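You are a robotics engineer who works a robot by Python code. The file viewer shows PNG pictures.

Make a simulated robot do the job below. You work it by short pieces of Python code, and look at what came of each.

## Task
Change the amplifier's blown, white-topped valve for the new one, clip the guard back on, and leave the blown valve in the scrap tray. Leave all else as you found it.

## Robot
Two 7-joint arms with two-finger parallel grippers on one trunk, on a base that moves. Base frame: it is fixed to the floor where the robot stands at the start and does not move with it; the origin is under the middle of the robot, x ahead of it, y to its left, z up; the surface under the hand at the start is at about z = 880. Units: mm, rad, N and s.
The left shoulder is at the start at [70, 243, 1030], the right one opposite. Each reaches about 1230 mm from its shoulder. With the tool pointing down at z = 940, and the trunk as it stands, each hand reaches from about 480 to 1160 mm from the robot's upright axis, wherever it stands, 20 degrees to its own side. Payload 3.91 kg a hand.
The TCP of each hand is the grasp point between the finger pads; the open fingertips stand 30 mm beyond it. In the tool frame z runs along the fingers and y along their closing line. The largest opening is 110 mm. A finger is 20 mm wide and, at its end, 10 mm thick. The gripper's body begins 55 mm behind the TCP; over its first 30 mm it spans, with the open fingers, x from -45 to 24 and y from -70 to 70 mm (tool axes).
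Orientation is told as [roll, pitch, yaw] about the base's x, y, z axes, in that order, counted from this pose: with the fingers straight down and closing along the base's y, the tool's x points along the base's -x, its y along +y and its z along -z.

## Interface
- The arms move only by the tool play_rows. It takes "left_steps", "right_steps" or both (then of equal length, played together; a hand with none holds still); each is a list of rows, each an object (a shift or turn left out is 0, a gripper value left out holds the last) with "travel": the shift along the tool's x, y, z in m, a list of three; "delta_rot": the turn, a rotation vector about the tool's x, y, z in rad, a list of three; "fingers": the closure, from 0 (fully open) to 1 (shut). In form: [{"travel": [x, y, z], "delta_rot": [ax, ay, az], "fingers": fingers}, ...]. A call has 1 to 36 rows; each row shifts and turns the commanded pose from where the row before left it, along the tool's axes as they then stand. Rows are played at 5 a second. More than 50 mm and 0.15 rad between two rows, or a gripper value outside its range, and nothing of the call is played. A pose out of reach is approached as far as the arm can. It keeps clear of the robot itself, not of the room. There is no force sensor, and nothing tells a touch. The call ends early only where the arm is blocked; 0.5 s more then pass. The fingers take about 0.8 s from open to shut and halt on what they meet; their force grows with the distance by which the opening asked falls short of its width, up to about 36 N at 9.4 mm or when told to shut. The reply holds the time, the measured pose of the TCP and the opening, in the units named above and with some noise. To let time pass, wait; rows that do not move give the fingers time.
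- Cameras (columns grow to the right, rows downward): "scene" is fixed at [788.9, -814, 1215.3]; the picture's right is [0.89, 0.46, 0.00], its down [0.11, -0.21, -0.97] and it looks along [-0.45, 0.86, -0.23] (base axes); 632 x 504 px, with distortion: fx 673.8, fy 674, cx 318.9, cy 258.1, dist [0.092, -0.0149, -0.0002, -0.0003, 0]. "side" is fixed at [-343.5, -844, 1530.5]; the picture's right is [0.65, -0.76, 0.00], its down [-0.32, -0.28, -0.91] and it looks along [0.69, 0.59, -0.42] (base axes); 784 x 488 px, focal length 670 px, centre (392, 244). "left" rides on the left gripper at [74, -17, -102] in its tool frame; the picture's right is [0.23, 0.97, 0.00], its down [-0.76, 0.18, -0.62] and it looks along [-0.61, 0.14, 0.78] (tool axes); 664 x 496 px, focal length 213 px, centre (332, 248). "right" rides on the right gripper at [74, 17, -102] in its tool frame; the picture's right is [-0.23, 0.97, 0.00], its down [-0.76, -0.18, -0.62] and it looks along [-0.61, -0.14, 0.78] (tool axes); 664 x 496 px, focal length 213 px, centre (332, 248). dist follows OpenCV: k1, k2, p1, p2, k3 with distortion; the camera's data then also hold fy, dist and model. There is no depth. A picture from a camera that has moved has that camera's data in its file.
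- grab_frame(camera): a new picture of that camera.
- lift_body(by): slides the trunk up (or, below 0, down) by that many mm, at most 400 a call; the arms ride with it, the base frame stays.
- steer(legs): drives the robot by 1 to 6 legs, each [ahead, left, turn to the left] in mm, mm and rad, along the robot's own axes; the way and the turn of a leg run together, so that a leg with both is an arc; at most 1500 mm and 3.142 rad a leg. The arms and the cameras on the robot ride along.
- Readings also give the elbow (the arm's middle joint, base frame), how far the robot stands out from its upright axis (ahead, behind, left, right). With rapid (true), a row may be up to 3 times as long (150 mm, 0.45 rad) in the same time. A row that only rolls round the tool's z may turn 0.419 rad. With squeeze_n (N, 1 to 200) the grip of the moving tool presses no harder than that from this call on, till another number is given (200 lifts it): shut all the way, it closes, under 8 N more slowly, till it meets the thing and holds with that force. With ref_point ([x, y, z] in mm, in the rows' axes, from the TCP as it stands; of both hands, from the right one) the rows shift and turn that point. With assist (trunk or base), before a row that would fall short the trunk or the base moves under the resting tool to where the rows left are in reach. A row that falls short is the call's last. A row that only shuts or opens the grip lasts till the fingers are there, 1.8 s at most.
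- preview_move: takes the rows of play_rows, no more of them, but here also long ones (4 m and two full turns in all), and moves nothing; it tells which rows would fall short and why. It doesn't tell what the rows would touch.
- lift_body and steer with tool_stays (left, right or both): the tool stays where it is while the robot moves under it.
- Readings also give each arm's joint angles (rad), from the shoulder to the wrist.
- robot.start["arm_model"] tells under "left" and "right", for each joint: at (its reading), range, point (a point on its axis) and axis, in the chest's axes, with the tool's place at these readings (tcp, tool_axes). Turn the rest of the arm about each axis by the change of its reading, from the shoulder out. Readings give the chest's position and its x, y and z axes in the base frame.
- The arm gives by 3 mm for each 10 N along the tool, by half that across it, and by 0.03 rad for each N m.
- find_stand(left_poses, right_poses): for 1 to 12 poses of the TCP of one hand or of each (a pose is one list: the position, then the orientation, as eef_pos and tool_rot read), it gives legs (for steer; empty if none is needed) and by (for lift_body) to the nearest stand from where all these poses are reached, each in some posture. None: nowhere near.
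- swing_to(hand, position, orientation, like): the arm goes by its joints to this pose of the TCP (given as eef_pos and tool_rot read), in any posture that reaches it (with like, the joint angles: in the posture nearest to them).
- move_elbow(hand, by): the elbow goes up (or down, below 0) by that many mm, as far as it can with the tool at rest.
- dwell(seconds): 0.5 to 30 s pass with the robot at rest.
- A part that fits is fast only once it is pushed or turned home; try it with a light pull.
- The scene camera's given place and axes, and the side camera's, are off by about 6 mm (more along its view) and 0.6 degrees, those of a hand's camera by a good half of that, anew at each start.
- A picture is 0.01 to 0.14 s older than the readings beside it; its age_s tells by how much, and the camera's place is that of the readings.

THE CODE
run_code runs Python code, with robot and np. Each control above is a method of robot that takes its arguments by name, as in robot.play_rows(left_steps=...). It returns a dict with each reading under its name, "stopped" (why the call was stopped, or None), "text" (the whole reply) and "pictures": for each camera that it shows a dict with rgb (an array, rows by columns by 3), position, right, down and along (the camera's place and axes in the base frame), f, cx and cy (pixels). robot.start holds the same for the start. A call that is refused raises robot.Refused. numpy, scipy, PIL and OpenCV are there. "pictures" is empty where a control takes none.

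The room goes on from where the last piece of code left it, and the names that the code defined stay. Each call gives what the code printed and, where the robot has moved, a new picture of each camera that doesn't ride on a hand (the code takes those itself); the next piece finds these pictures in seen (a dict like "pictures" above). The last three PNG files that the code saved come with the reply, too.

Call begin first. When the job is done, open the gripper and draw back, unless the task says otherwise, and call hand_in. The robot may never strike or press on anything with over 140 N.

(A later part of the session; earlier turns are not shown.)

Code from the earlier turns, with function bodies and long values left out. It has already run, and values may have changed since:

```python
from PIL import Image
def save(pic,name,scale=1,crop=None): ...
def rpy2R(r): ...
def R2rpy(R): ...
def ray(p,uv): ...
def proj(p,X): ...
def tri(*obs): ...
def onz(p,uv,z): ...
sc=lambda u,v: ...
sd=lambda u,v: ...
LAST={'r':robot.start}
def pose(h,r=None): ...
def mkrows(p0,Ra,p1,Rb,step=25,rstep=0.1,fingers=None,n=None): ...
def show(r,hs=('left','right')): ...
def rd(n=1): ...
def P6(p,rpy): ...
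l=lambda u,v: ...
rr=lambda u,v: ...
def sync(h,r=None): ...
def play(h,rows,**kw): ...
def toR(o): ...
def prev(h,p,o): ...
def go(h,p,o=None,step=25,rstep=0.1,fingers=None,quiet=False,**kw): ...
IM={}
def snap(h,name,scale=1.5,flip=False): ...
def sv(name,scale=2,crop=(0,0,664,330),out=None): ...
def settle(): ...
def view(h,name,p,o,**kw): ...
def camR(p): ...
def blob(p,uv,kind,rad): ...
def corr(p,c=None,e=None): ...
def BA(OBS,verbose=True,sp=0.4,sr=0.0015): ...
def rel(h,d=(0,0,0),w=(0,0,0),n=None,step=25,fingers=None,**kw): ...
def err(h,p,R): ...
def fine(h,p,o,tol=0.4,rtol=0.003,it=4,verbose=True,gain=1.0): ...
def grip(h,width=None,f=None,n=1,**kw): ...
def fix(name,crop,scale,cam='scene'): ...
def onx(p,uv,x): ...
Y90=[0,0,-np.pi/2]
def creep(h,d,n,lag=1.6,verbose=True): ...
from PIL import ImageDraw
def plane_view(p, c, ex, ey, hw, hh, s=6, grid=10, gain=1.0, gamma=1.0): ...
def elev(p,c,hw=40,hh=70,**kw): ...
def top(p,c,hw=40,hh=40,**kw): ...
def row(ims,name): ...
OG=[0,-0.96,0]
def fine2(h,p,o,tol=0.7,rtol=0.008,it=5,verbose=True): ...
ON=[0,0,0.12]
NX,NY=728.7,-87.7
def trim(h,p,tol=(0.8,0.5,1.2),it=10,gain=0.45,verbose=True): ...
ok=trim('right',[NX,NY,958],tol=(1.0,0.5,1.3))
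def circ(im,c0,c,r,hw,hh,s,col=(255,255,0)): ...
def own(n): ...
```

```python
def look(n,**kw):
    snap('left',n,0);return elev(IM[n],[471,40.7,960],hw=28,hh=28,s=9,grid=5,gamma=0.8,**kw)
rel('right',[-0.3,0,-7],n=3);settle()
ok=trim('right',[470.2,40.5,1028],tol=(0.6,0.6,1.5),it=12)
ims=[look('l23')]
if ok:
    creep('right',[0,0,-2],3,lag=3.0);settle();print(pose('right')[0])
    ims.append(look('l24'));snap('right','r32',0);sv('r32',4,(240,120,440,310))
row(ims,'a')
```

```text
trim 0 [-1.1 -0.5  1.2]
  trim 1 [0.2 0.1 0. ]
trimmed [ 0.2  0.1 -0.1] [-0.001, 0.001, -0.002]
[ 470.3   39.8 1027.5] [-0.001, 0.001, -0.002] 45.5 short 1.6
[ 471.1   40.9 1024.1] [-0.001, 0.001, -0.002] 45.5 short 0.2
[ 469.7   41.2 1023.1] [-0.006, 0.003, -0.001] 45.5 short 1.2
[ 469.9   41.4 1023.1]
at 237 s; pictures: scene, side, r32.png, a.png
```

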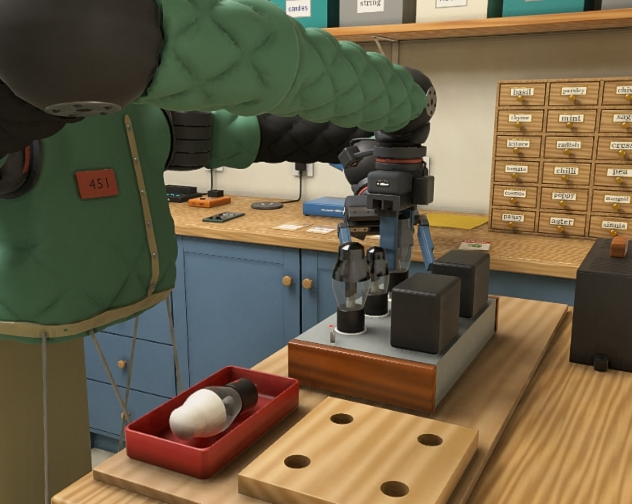

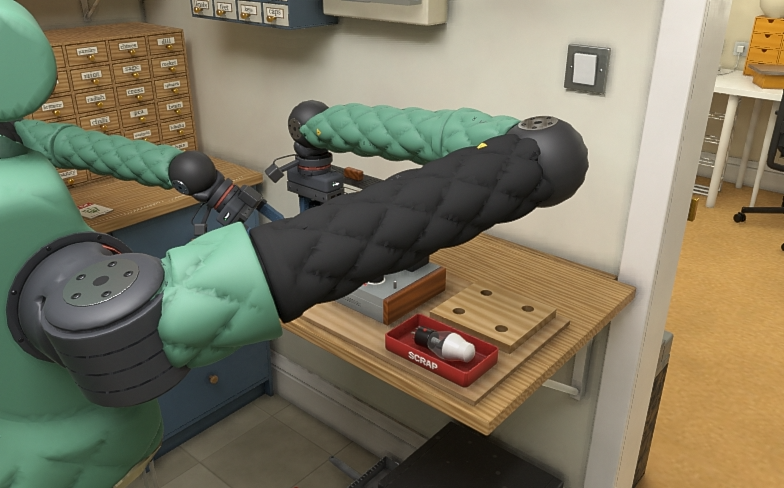

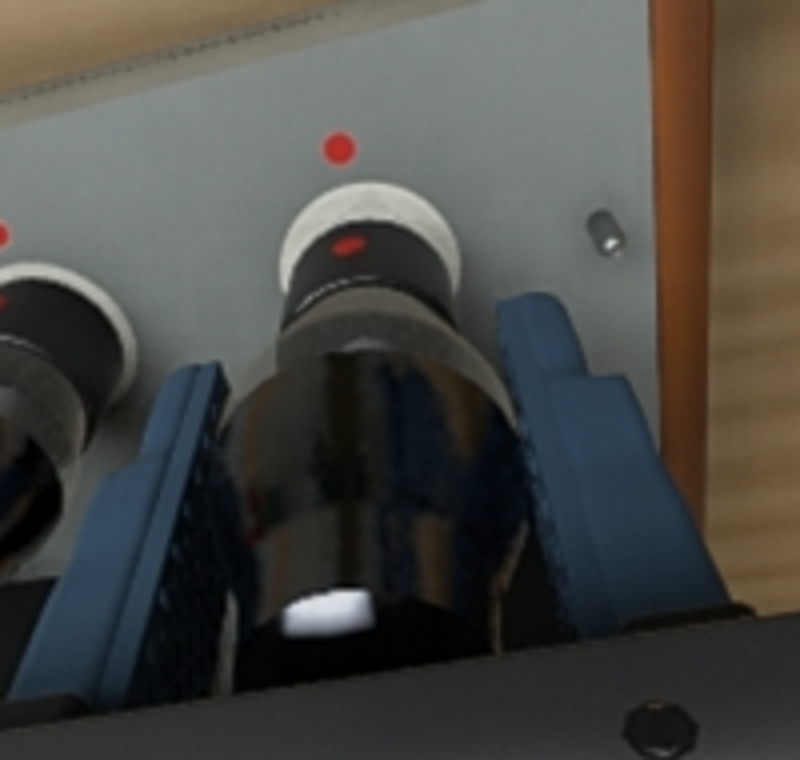

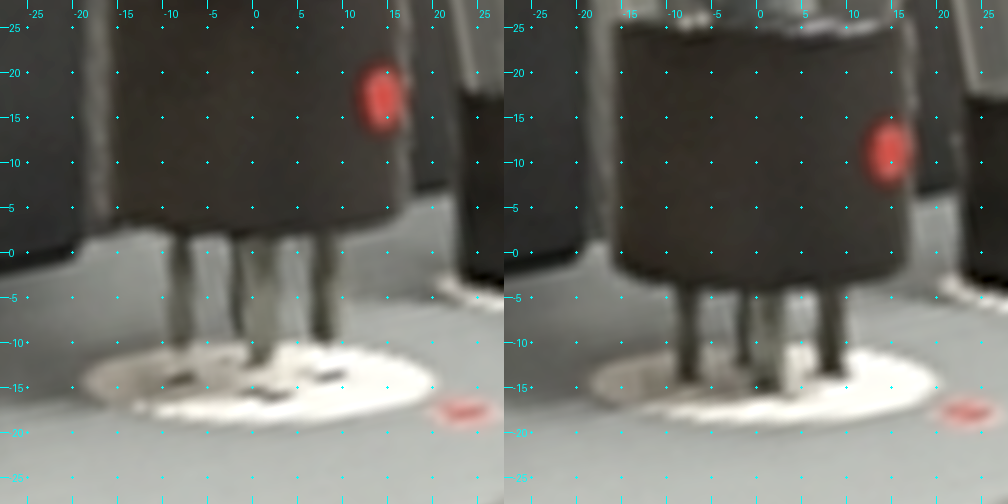

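```python
creep('right',[0,0,-2],10,lag=4.0);settle();print(pose('right')[0])
ims=[look('l25')];snap('right','r33',0);sv('r33',4,(240,120,440,310))
row(ims+[elev(IM['l25'],[471,-34.3,960],hw=28,hh=28,s=9,grid=5,gamma=0.8)],'a')
```

```text
[ 471.6   41.2 1021.1] [-0.008, 0.004, -0.002] 45.5 short 0.0
[ 470.    40.5 1021.9] [-0.004, 0.006, -0.001] 45.5 short 2.8
[ 469.9   39.5 1018.6] [-0.006, 0.004, -0.001] 45.5 short 1.5
[ 470.4   40.3 1017.4] [-0.006, 0.004, 0.001] 45.5 short 2.3
[ 470.4   40.4 1017.3] [-0.006, 0.004, 0.001] 45.5 short 4.2
[ 470.5   40.4 1017.2]
at 240 s; pictures: scene, side, r33.png, a.png
```

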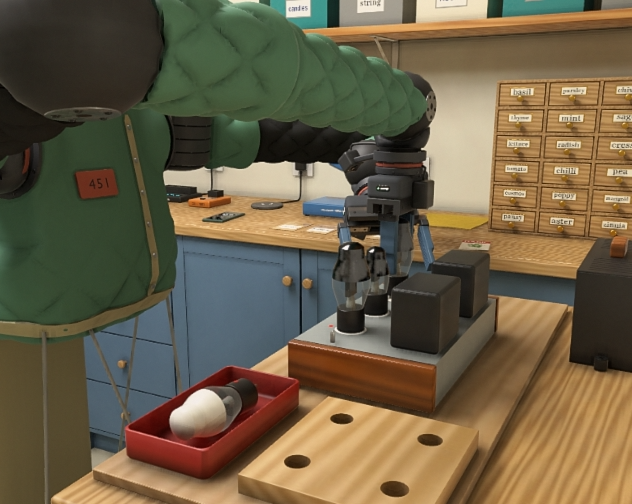

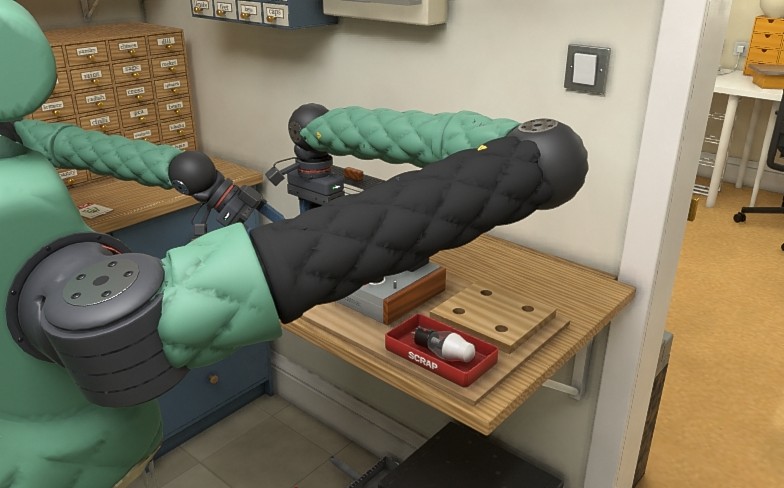

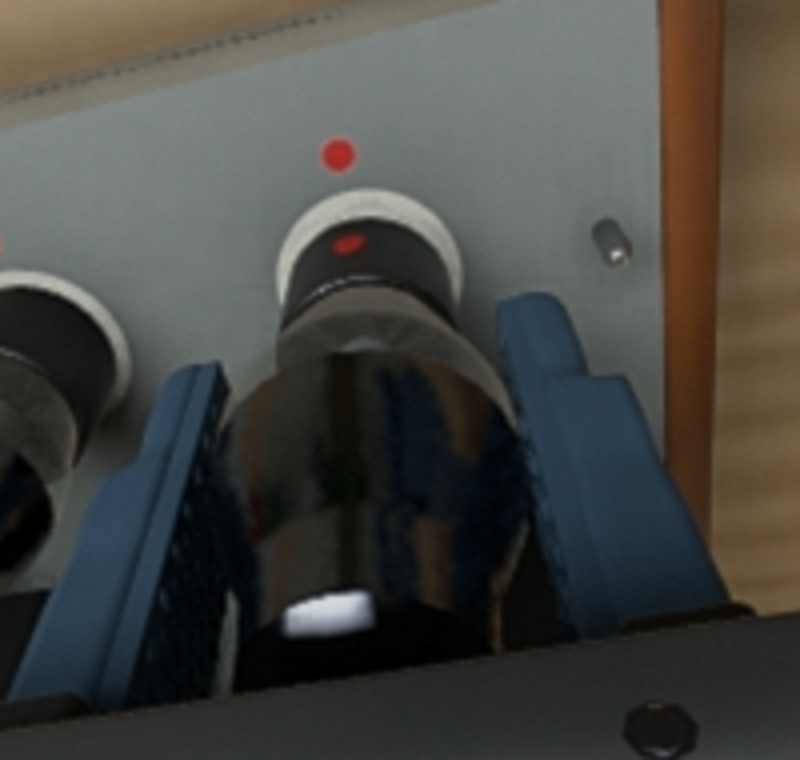

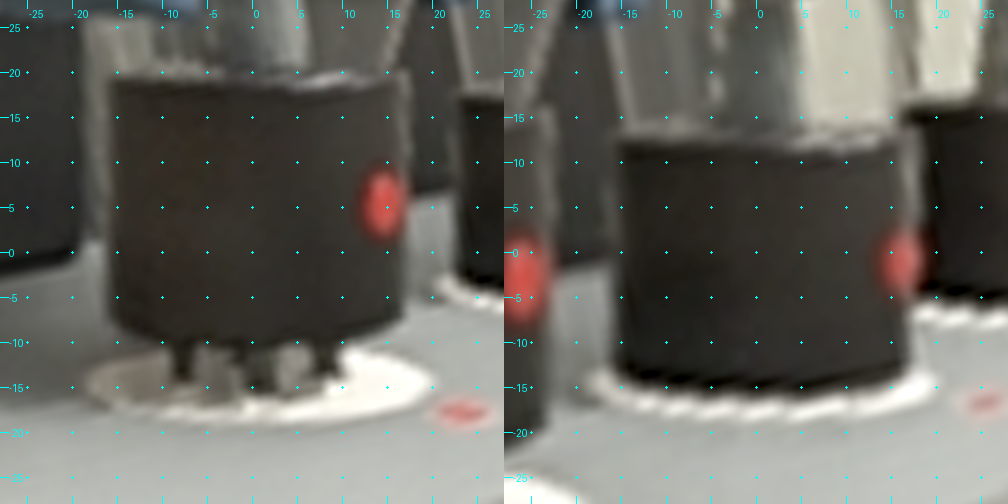

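```python
creep('right',[0,0,-1.5],7,lag=3.5);settle();print(pose('right')[0])
ims=[look('l26')];snap('right','r34',0);sv('r34',4,(240,120,440,310))
row(ims+[elev(IM['l26'],[471,-34.3,960],hw=28,hh=28,s=9,grid=5,gamma=0.8)],'a')
```

```text
[ 470.8   41.2 1016.5] [-0.008, 0.003, 0.0] 45.5 short 0.8
[ 471.6   40.5 1014.9] [-0.002, 0.002, 0.004] 45.5 short 0.7
[ 470.4   40.8 1012.1] [-0.003, -0.002, 0.004] 45.5 short -0.6
[ 470.3   40.  1010.5] [-0.002, 0.0, 0.002] 45.5 short -0.7
[ 470.3   40.1 1010.5] [-0.002, 0.0, 0.002] 45.5 short 0.8
[ 470.3   40.2 1010.4] [-0.003, 0.0, 0.002] 45.5 short 2.2
[ 470.2   40.2 1010.4] [-0.003, -0.002, 0.002] 45.5 short 3.7
[ 470.2   40.3 1010.4]
at 244 s; pictures: scene, side, r34.png, a.png
```

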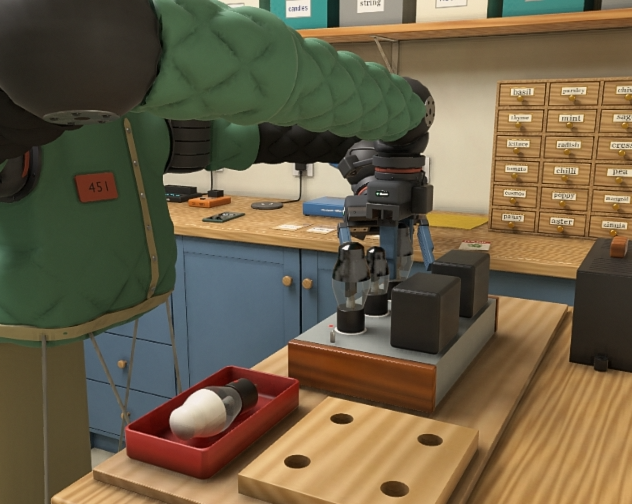

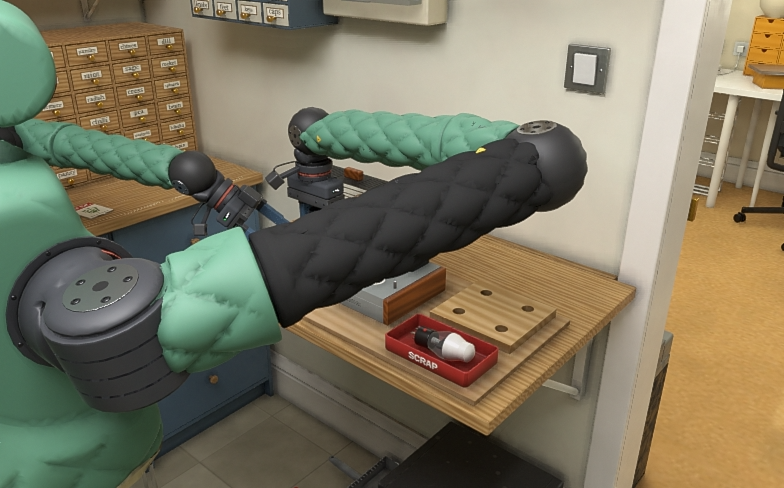

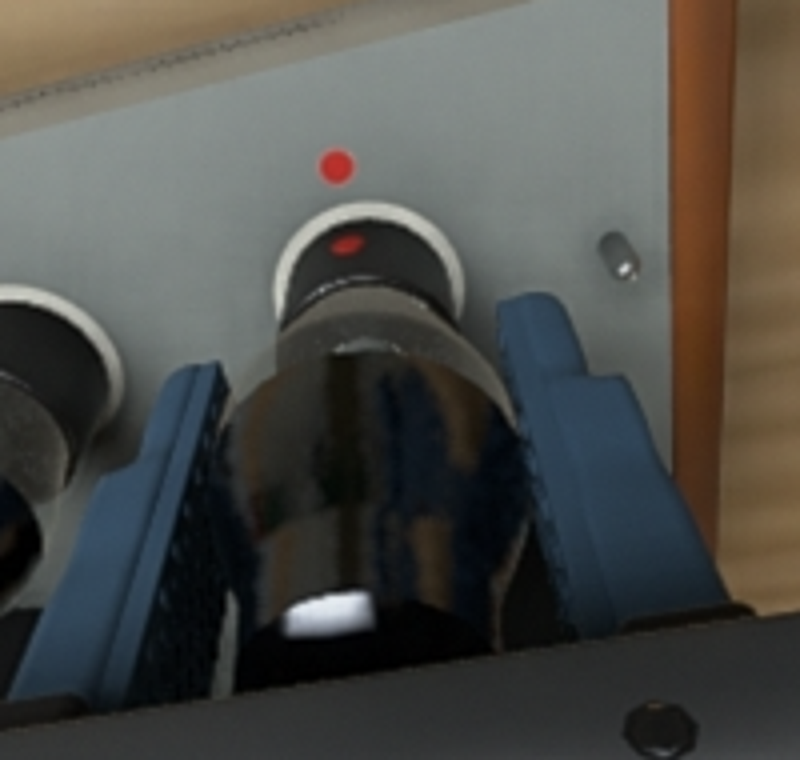

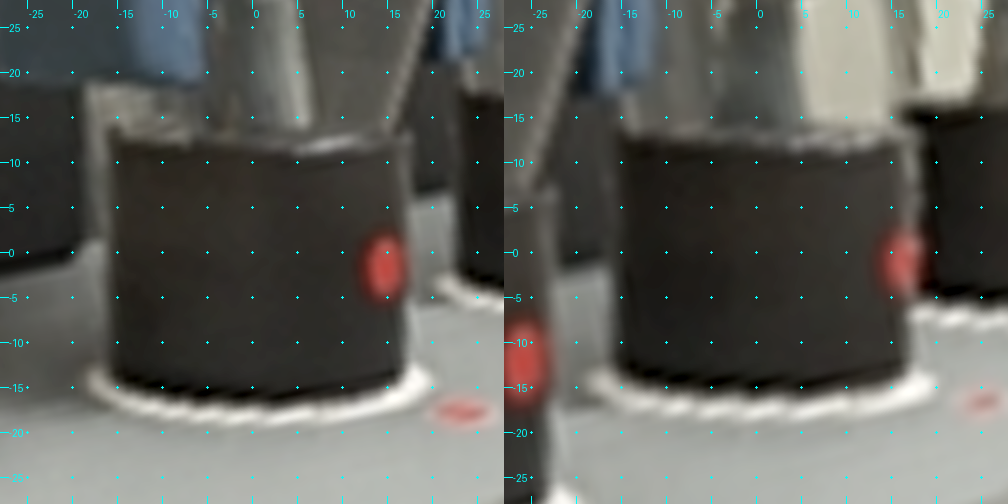

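```python
for d in [4.5,4.5,1.8]:
    rel('right',[0,0,d],n=2);print(d,pose('right')[0])
settle();print('pull',pose('right')[0]);ims=[look('l27')]
for d in [-4,-4.5]:
    rel('right',[0,0,d],n=2);print(d,pose('right')[0])
settle();print('press',pose('right')[0])
rel('right',[0,0,5.5],n=2);print(pose('right')[0])
grip('right',width=44,n=2);grip('right',width=60,n=2);settle();print(pose('right')[0])
ims.append(look('l28'));snap('right','r35',0);sv('r35',4,(240,120,440,310))
row(ims,'a')
```

```text
4.5 [ 470.2   40.3 1010.4]
4.5 [ 470.3   40.3 1010.5]
1.8 [ 470.8   40.  1010.6]
pull [ 470.8   40.  1010.9]
-4 [ 470.8   40.2 1011. ]
-4.5 [ 472.    41.6 1011.2]
press [ 471.9   41.5 1011.2]
[ 471.8   41.3 1011.2]
right width 45.4 [ 472.    41.2 1011.3]
right width 59.5 [ 471.9   41.5 1009.5]
[ 471.9   41.5 1009.5]
at 250 s; pictures: scene, side, r35.png, a.png
```

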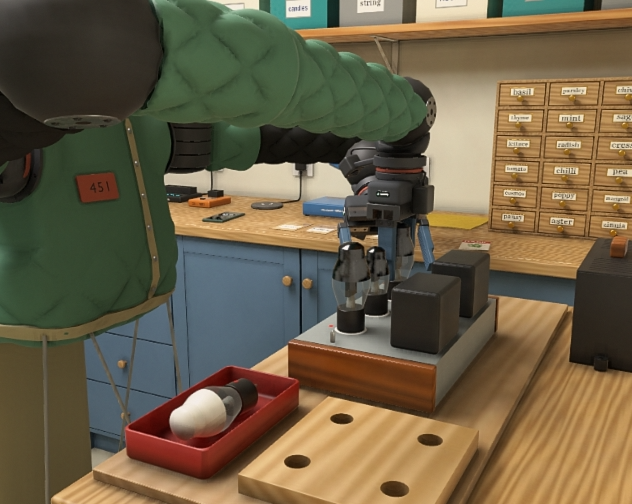

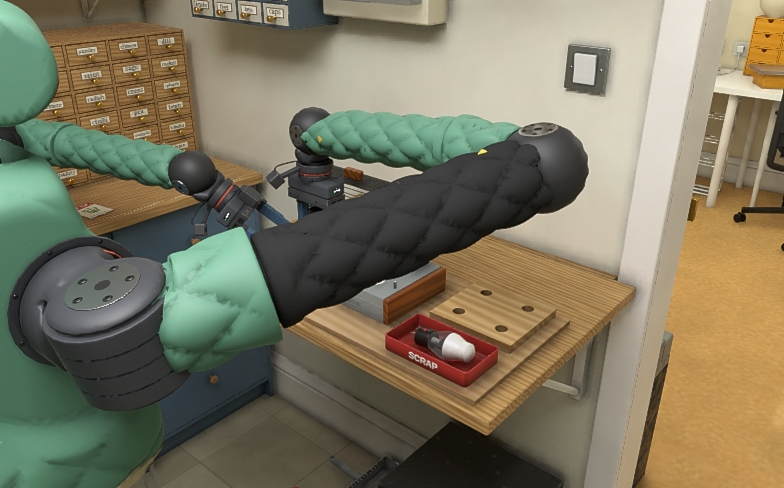

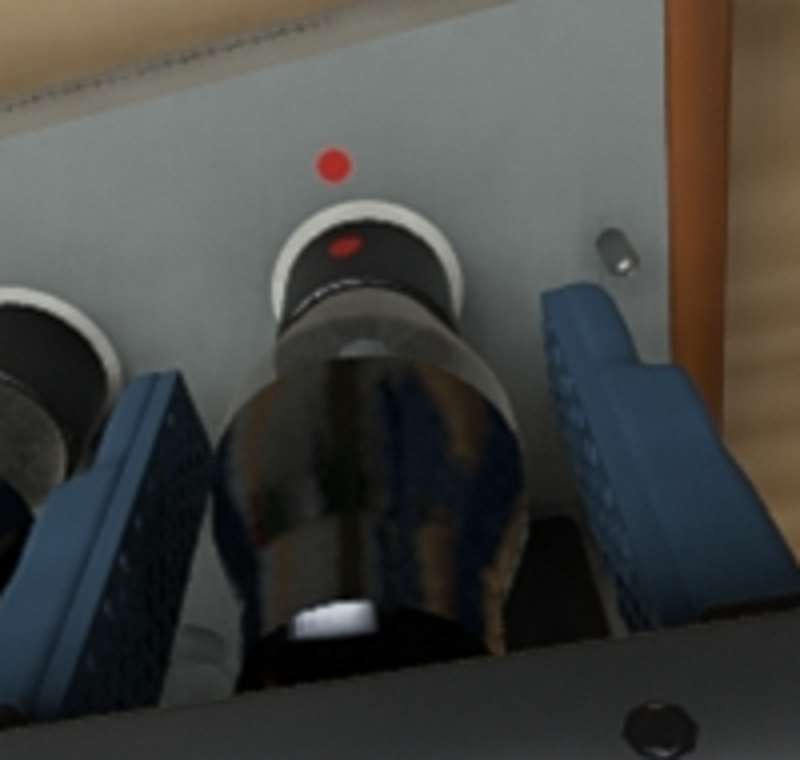

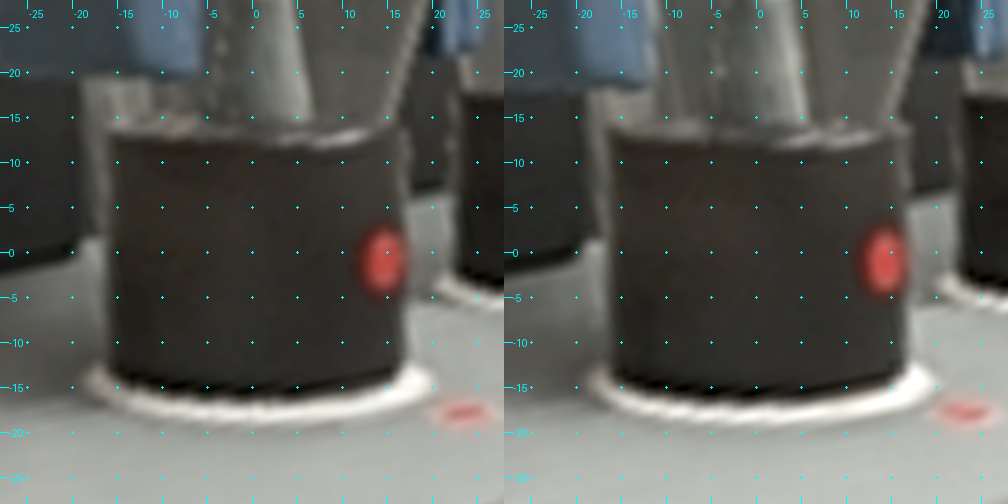

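```python
def dots(n):
    p=IM[n];q=corr(p)
    a=blob(p,proj(q,[454.5,40.7,960]),'red',6);b=blob(p,proj(q,[444.5,40.7,946.5]),'red',6)
    return None if a is None or b is None else (a-b).round(2)
for n in ['l25','l26','l27','l28']: print(n,dots(n))
trim('right',[470.6,40.6,1010.5],tol=(0.9,0.6,1.3))
grip('right',f=1.0,n=3,squeeze_n=24);settle();print(pose('right')[0])
for i in range(5):
    rel('right',[0,0,-2.2],n=1);snap('left','t',0);print(pose('right')[0],dots('t'))
settle();ims=[look('l29')];print(pose('right')[0],dots('l29'))
```

```text
l25 None
l26 [ 5.54 17.25]
l27 [ 5.74 18.07]
l28 [ 5.68 17.92]
  trim 0 [ 1.1 -0.2  1.4]
  trim 1 [-2.1  1.2 -0.4]
  trim 2 [ 1.2 -0.6  0.5]
  trim 3 [ 1.2 -0.6  0.4]
  trim 4 [-0.3  0.3 -1.1]
trimmed [-0.2  0.2 -1.1] [-0.001, 0.005, -0.005]
right width 44.9 [ 469.9   39.3 1008.7]
[ 469.8   39.3 1008.7]
[ 469.7   39.2 1008.6] [ 5.71 17.92]
[ 469.6   39.2 1008.6] [ 5.65 17.88]
[ 469.6   39.3 1008.6] [ 5.61 17.82]
[ 469.6   39.3 1008.6] [ 5.56 17.8 ]
[ 469.6   39.4 1008.5] [ 5.55 17.73]
[ 469.7   39.4 1008.5] [ 5.79 17.71]
at 258 s; pictures: scene, side
```

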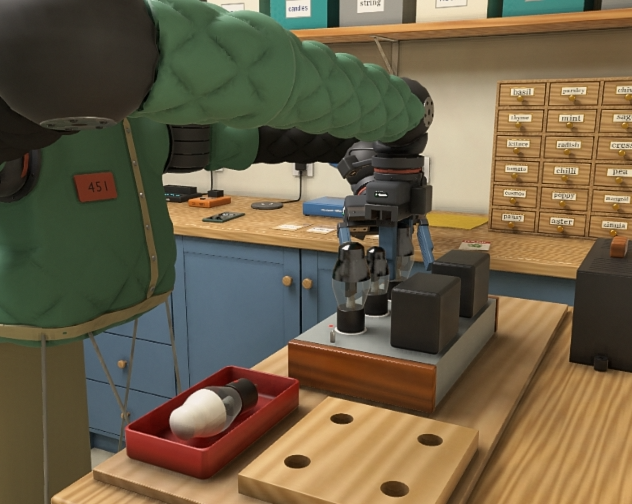

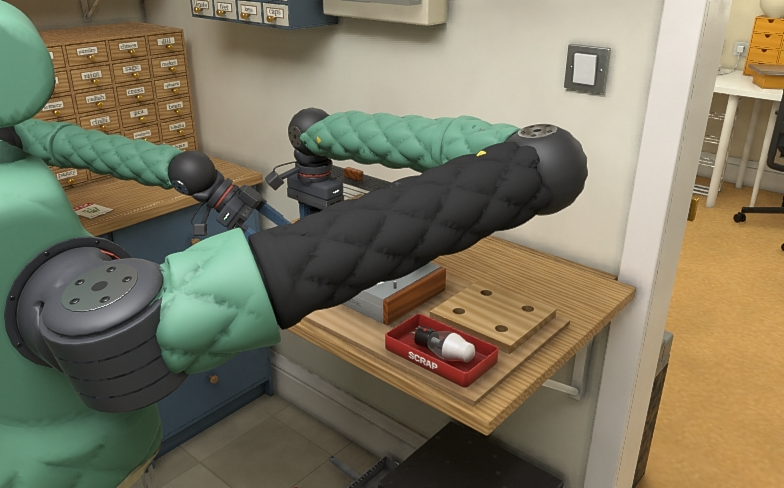

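```python
rel('right',[0,0,5],n=2);rel('right',[0,0,4],n=2);print(pose('right')[0])
grip('right',width=62,n=2);settle();snap('left','t',0);print(pose('right')[0],dots('t'))
trim('right',[470.8,40.7,1012],tol=(2,1.5,4),it=3,verbose=False)
rel('right',[0,0,100],step=12)
go('left',[470,240,1020],[0,-0.8,-1.4],quiet=True)
go('right',[390,40,1100],[0,-0.6,0],quiet=True)
go('right',[385,42,1030],OG,quiet=True,step=15,fingers=1-70/110)
view('right','r36',[403,44,1004],OG,step=10)
def fr(n,y): return plane_view(IM[n],[454.3,y,960],[0,-1,0],[0,0,1],22,24,s=10,grid=4,gamma=0.6)
row([fr('r9',40.7),fr('r36',40.7),fr('r36',-34.3)],'a')
def onplane(n,X,rad=7):
    p=IM[n];q=corr(p);b=blob(p,proj(q,X),'red',rad)
    return None if b is None else onx_(q,b,X[0])
def onx_(q,uv,x):
    o,d=ray(q,uv);return (o+d*(x-o[0])/d[0]).round(2)
for n in ['r9','r36']:
    for y in [40.7,-34.3,-109.3]: print(n,y,onplane(n,[454.3,y,960]),onplane(n,[444.5,y,946.3],8))
sv('r36')
```

```text
[ 470.1   39.3 1008.6]
right width 62.2 [ 469.7   39.9 1007.6]
[ 469.8   40.  1007.5] [ 5.88 18.05]
trimmed [-1.7  0.2 -0.2] [0.004, 0.006, -0.004]
r36 [ 403.    45.3 1004.6] [-0.007 -0.966  0.001] settle [ 0.1 -0.2  0.1] err [0.  1.3 0.6] [ 1.96  0.3  -1.96  2.44 -2.35  1.67 -0.93] [413.3, -373.4, 1335.0]
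r9 40.7 [454.3   40.51 961.09] [444.5   40.56 946.55]
r9 -34.3 [454.3  -35.47 960.83] [444.5  -35.31 946.37]
r9 -109.3 [ 454.3  -111.23  960.59] [ 444.5  -110.87  946.11]
r36 40.7 [454.3   39.96 961.64] [444.5   40.05 946.84]
r36 -34.3 [454.3  -35.33 961.  ] [444.5  -35.13 946.72]
r36 -109.3 [ 454.3  -110.55  960.92] [ 444.5  -109.95  946.6 ]
at 272 s; pictures: scene, side, a.png, r36.png
```

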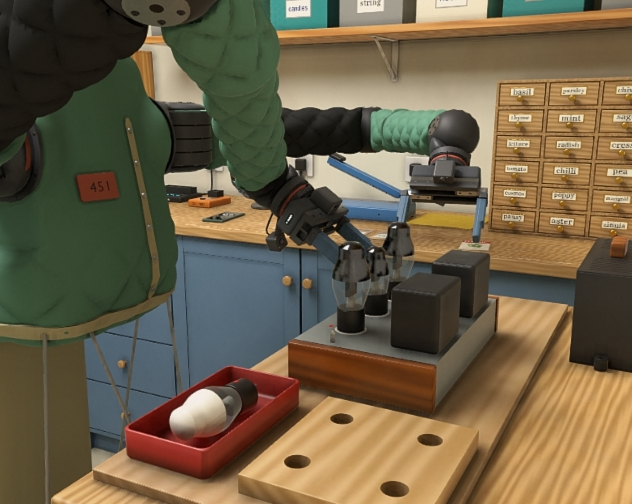

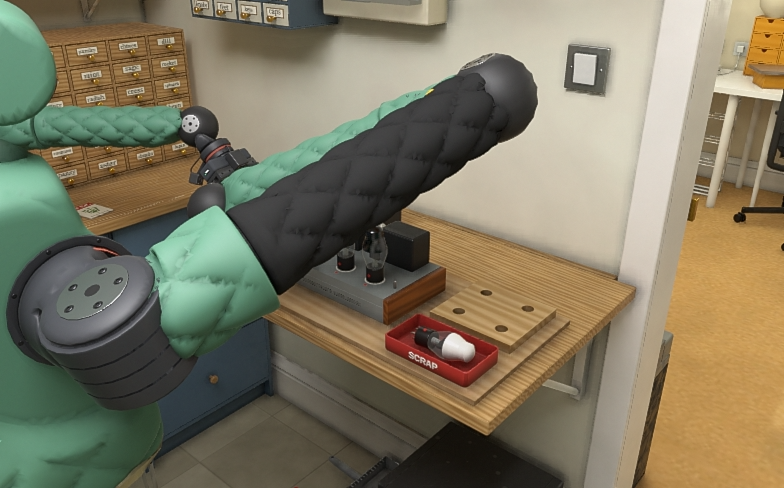

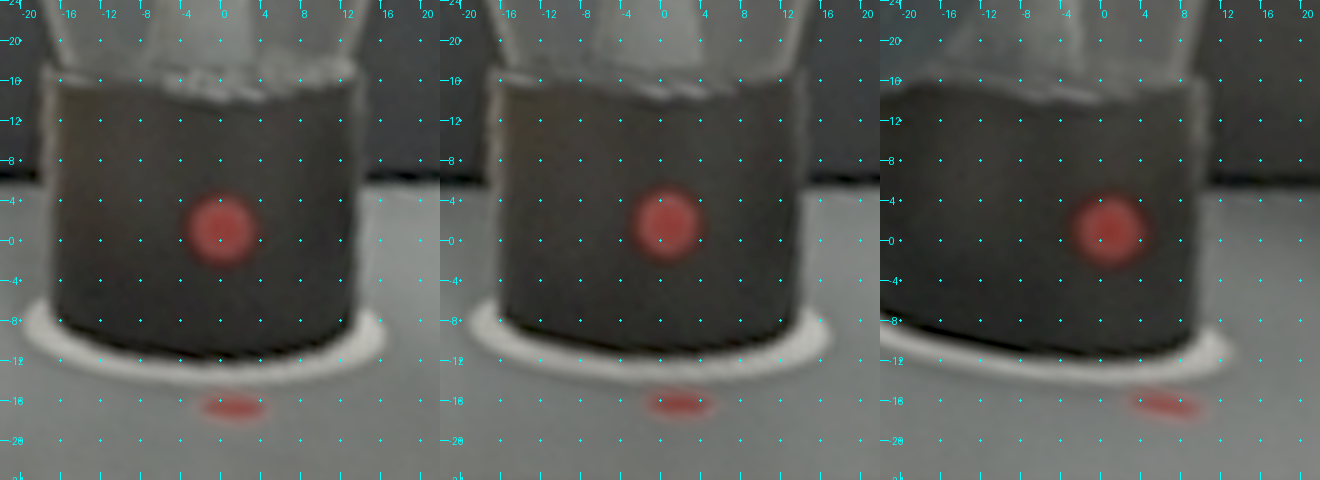

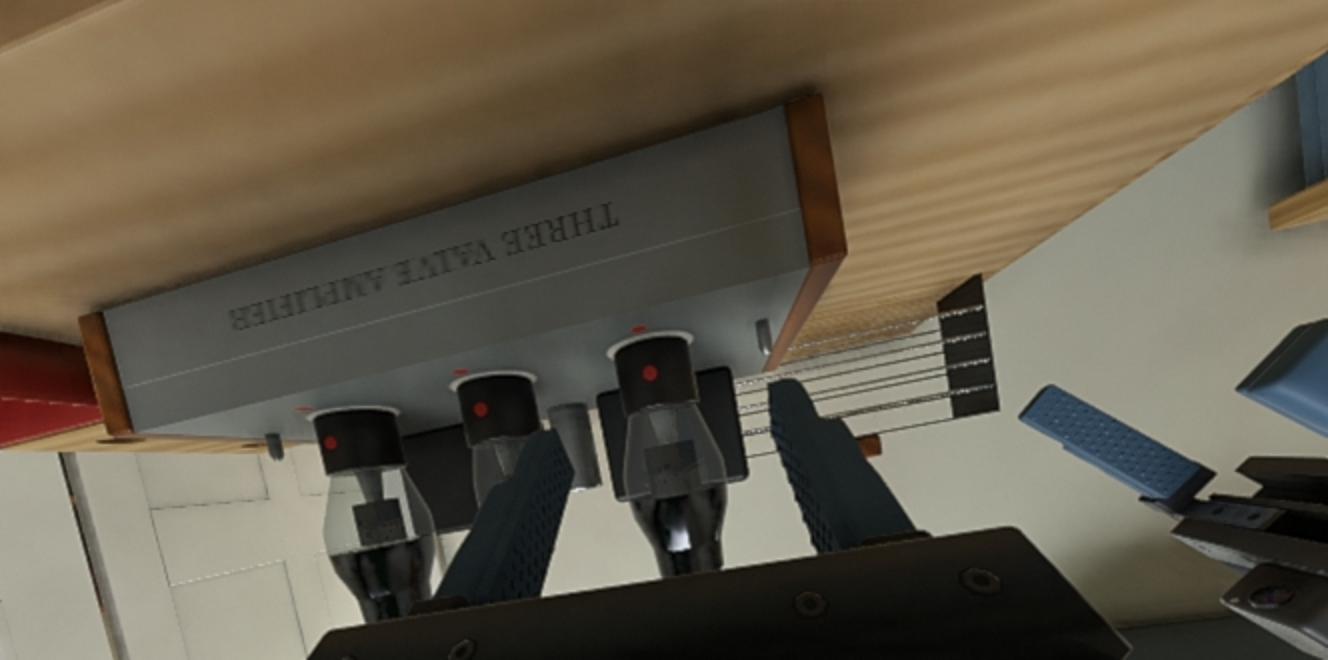

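```python
view('left','l30',[465,140,1020],[0,-0.8,-1.5]) if False else None
go('right',[380,20,1080],[0,-0.7,0],quiet=True,step=15)
go('right',[430,-200,1150],[0,-0.2,0],quiet=True)
view('left','l30',[470,150,1030],[0,-0.9,-1.5])
fix('sc5',None,1)
row([elev(IM[n],[470.6,40.4,1000],hw=30,hh=62,s=7,grid=10) for n in ['sc1','sc5','l30']],'a')
row([elev(IM[n],[470.6,40.4,1000],hw=30,hh=62,s=7,grid=10,gamma=0.7) for n in ['r9','r36','l15']],'b')
```

```text
l30 [ 471.   151.  1029.5] [ 1.000e-03 -9.040e-01 -1.502e+00] settle [ 0.3  0.  -0.4] err [ 1.   1.  -0.5] [ 1.52  1.15 -1.51  2.22  2.04 -0.8  -0.62] [180.1, 720.8, 1137.7]
at 278 s; pictures: scene, side, sc5.png, a.png, b.png
```

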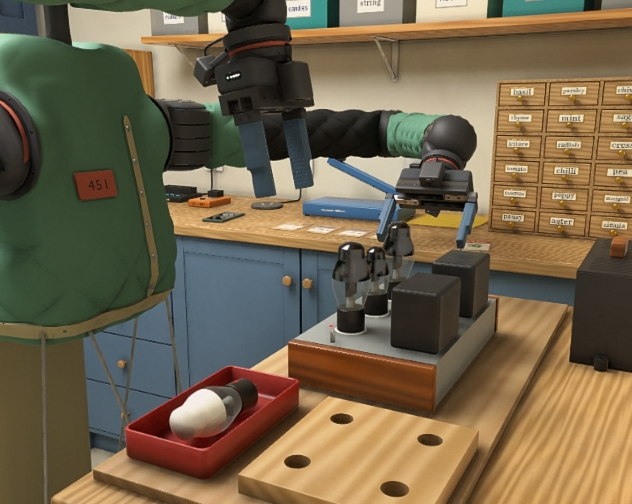

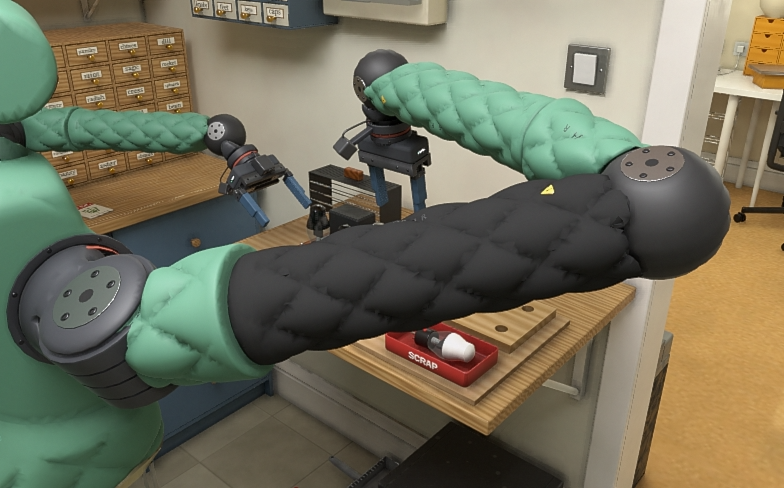

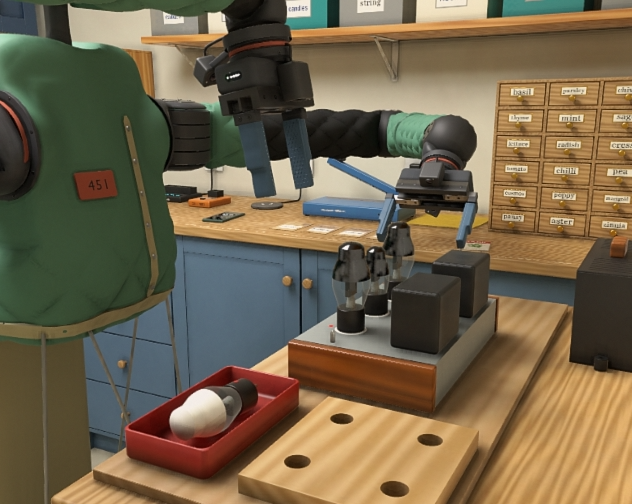

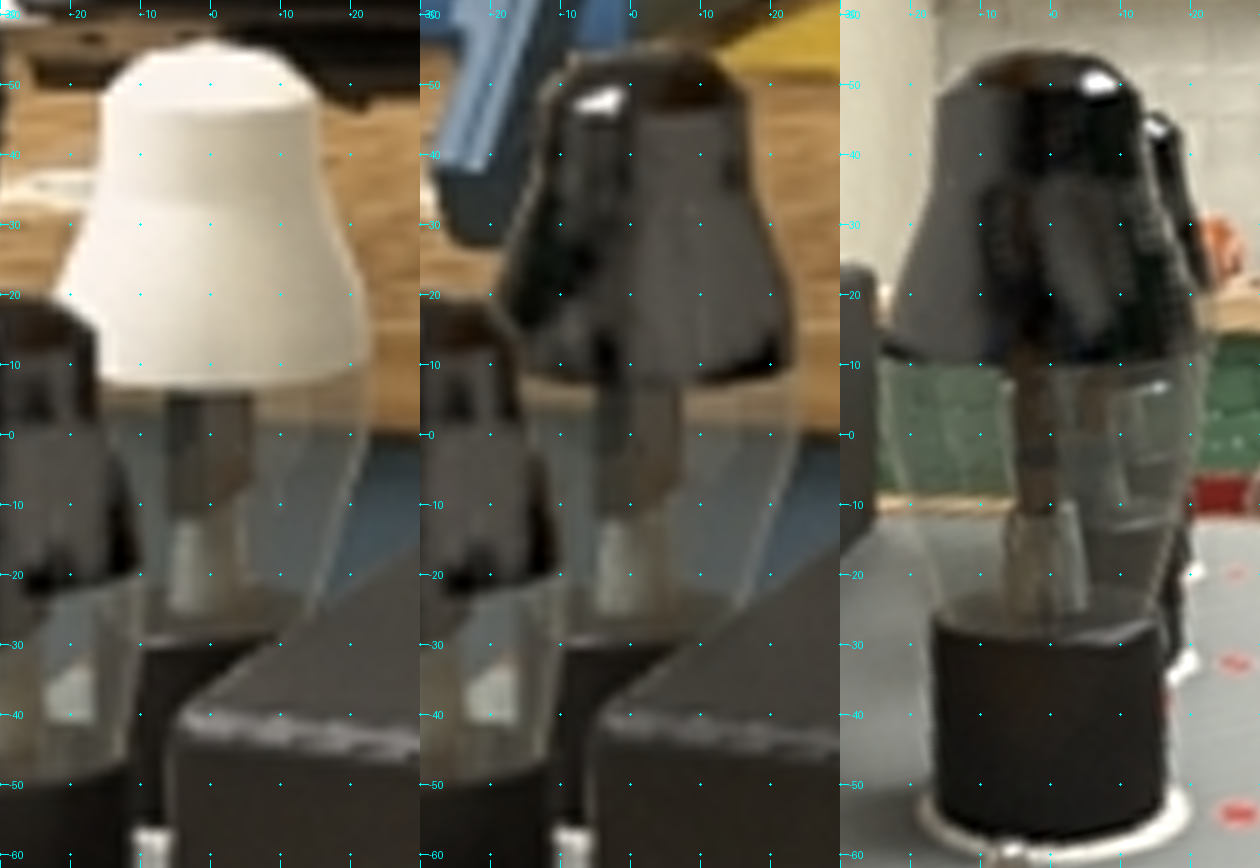

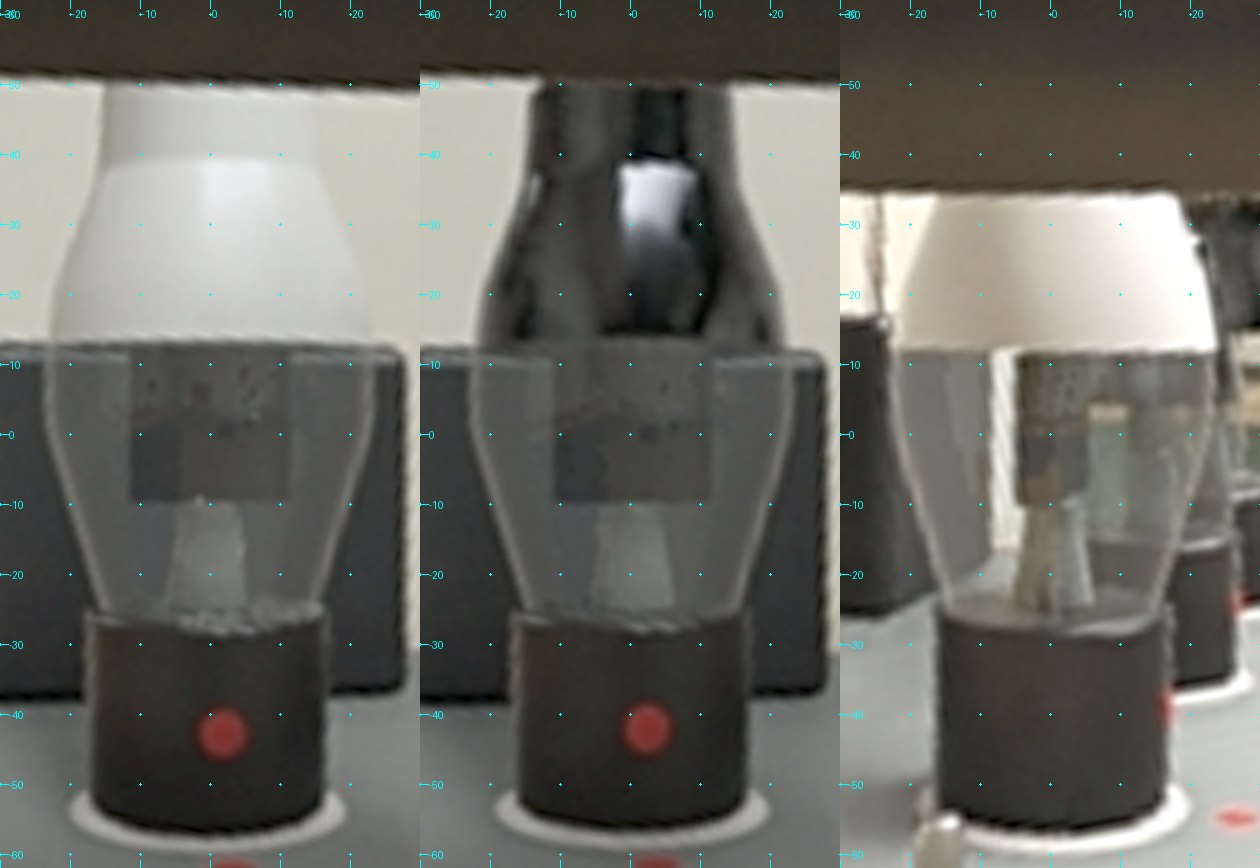

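```python
go('left',[455,160,995],[0,-0.92,-1.25],quiet=True,step=15)
view('left','l31',[425.6,123.7,988.8],[0,-0.9,-0.95],step=12);print(dots('l31'))
go('right',[471.5,40.5,1140],[0,0,0],quiet=True,fingers=1-64/110)
fine2('right',[471.5,40.5,1105],[0,0,0],tol=1.0,it=4,verbose=False)
rel('right',[0,0,-50],step=10);trim('right',[471.5,40.5,1055],tol=(1.5,1.2,3),verbose=False)
rel('right',[0,0,-45],step=10)
ok=trim('right',[471.5,40.5,1010],tol=(1.0,0.5,1.5),it=12,verbose=False)
snap('left','t',0);print('before',dots('t'))
grip('right',f=1.0,n=3,squeeze_n=22);settle();snap('left','t',0);print(pose('right')[0],dots('t'))
for d in [(-0.7,0,-2),(-0.7,0,-2),(-0.6,0,-2),(0,0,-2.5)]:
    rel('right',d,n=1);snap('left','t',0);print(pose('right')[0],LAST['r']['right_tool_rot'],dots('t'))
settle();row([look('l32')],'a');print(pose('right')[0],dots('l32'))
```

```text
l31 [424.3 124.2 992.3] [-0.002 -0.904 -0.947] settle [-1.   0.1  1.2] err [-1.3  0.5  3.5] [ 1.56  1.15 -1.65  2.48  1.03 -0.71  0.61] [175.8, 721.1, 1142.0]
[ 5.61 18.01]
trimmed [0.1 0.2 0.2] [-0.004, 0.002, 0.0]
trimmed [ 0.  -0.3 -0.3] [-0.004, 0.002, 0.0]
before [ 5.92 18.07]
right width 45.4 [ 471.7   39.8 1009.8]
[ 471.7   39.8 1009.8] [ 5.41 17.86]
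[ 471.6   39.8 1009.8] [-0.012, -0.003, 0.001] [ 5.43 17.9 ]
[ 469.8   38.8 1009.1] [-0.008, -0.005, 0.0] [ 5.05 17.31]
[ 469.7   38.9 1009.1] [-0.01, -0.005, 0.0] [ 5.29 17.36]
[ 469.7   39.1 1009.1] [-0.011, -0.004, 0.0] [ 5.25 17.29]
[ 469.7   39.1 1009. ] [ 5.09 17.18]
at 300 s; pictures: scene, side, a.png
```

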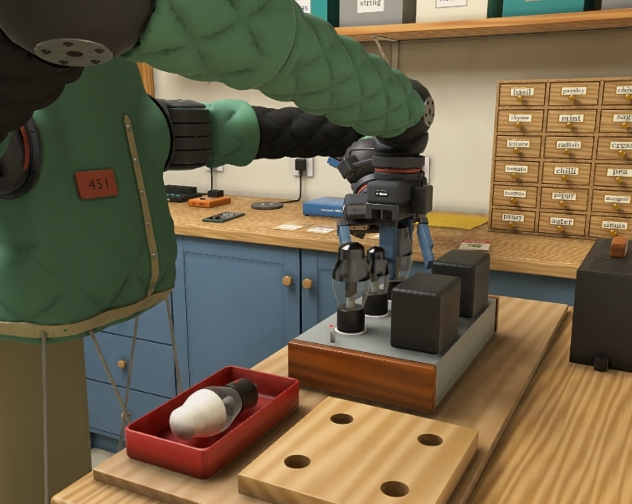

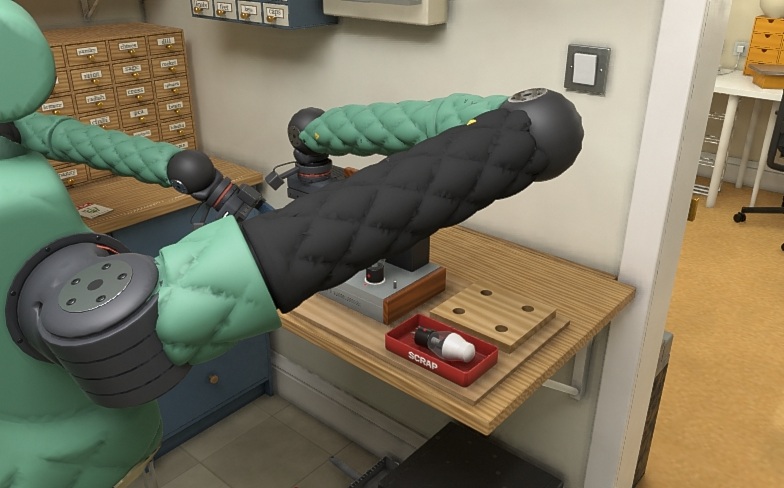

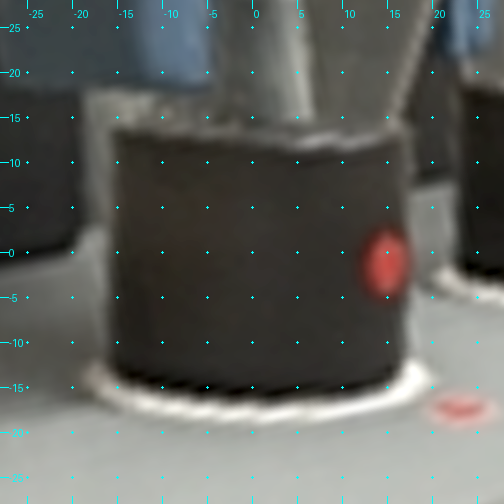

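```python
rel('right',[0.2,1.0,2.5],n=1);settle();snap('left','t',0);print(pose('right')[0],dots('t'))
rel('right',[0,0,2.5],n=1);snap('left','t',0);print(pose('right')[0],dots('t'))
grip('right',width=64,n=2);settle();snap('left','t',0);print(pose('right')[0],dots('t'))
rel('right',[0,0.5,100],step=12)
view('left','l33',[470,150,1030],[0,-0.9,-1.5],step=15)
go('left',[470,240,1020],[0,-0.8,-1.4],quiet=True)
go('right',[390,40,1100],[0,-0.6,0],quiet=True)
go('right',[385,42,1030],OG,quiet=True,step=15)
view('right','r37',[403,44,1004],OG,step=10)
for y in [40.7,-34.3,-109.3]: print(y,onplane('r37',[454.3,y,960]),onplane('r37',[444.5,y,946.3],8))
row([elev(IM[n],[470.6,40.4,1000],hw=30,hh=62,s=7,grid=10,gamma=0.7) for n in ['r37','l33']],'b')
```

```text
[ 468.8   41.  1009.9] [ 5.44 17.37]
[ 468.8   41.1 1009.9] [ 5.26 17.27]
right width 64.4 [ 469.6   40.1 1007.3]
[ 469.7   40.2 1007.2] [ 5.44 17.4 ]
l33 [ 468.4  149.5 1028.8] [-0.004 -0.895 -1.49 ] settle [ 0.4 -0.1 -0.3] err [-1.6 -0.5 -1.2] [ 1.58  1.14 -1.59  2.22  2.02 -0.76 -0.61] [182.3, 719.7, 1159.5]
r37 [ 403.9   46.  1006.6] [ 0.009 -0.962 -0.006] settle [ 0.4  0.2 -0.4] err [0.9 2.  2.6] [ 2.04  0.26 -2.04  2.44 -2.34  1.59 -0.85] [401.4, -353.3, 1380.8]
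40.7 [454.3   41.02 959.45] [444.5   41.12 945.42]
-34.3 [454.3  -34.47 959.61] [444.5  -34.27 945.22]
-109.3 [ 454.3  -109.91  959.42] [ 444.5  -109.45  944.93]
at 313 s; pictures: scene, side, b.png
```

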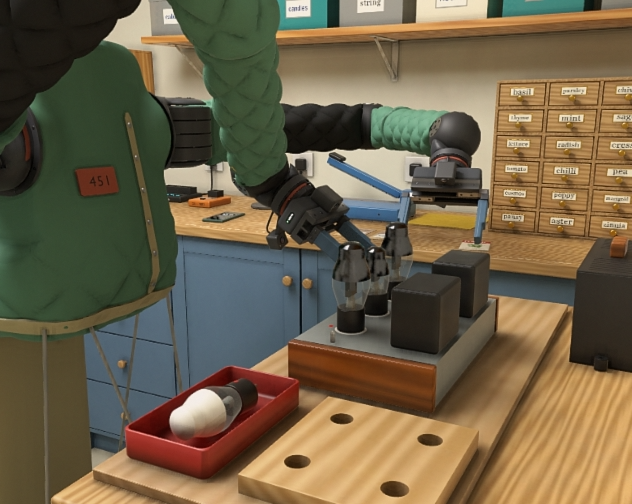

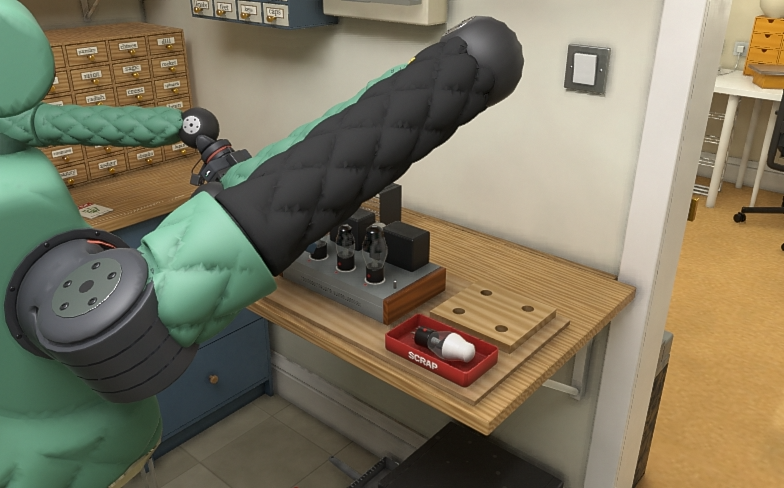

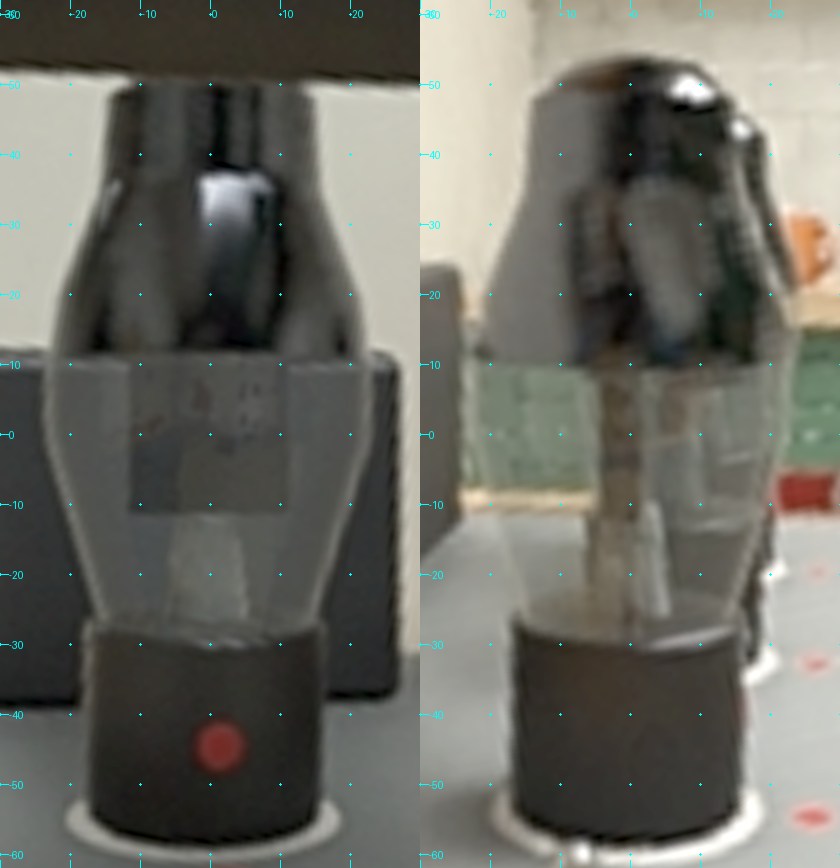

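```python
go('right',[375,20,1040],OG,quiet=True,step=15)
go('right',[370,-170,1040],OG,quiet=True,fingers=0)
view('right','r38',[385,-172,995],OG,step=12)
go('left',[520,230,1100],[0,-0.2,-1.5],quiet=True,fingers=1-55/110)
go('left',[736.4,193,1085],Y90,quiet=True,step=20)
fine2('left',[736.4,193,1075],Y90,tol=1.2,it=3,verbose=False)
rel('left',[0,0,-38],step=10)
fine2('left',[736.4,193,1036],Y90,tol=1.0,it=2)
ok=trim('left',[736.5,193,1035.7],tol=(0.5,0.7,1.0),verbose=False,it=12)
snap('left','l34',0);sv('l34');sv('r38')
```

```text
r38 [ 375.3   15.  1038.4] [-0.01  -0.962  0.002] settle [-0.1  0.1  0. ] err [ -9.7 187.   43.4] [ 2.1   0.32 -2.    2.53 -2.27  1.61 -0.86] [380.1, -383.4, 1408.2]
  fine 0 [1.8 1.9 3.2] [-0.002  -0.005  -0.0012]
  fine 1 [-0.5  1.4  0.9] [-0.002  -0.005  -0.0012]
  fine 2 [ 0.2 -1.6  0.3] [-0.002  -0.005  -0.0032]
trimmed [ 0.4 -0.3  1. ] [0.005, -0.002, -1.574]
at 333 s; pictures: scene, side, l34.png, r38.png
```

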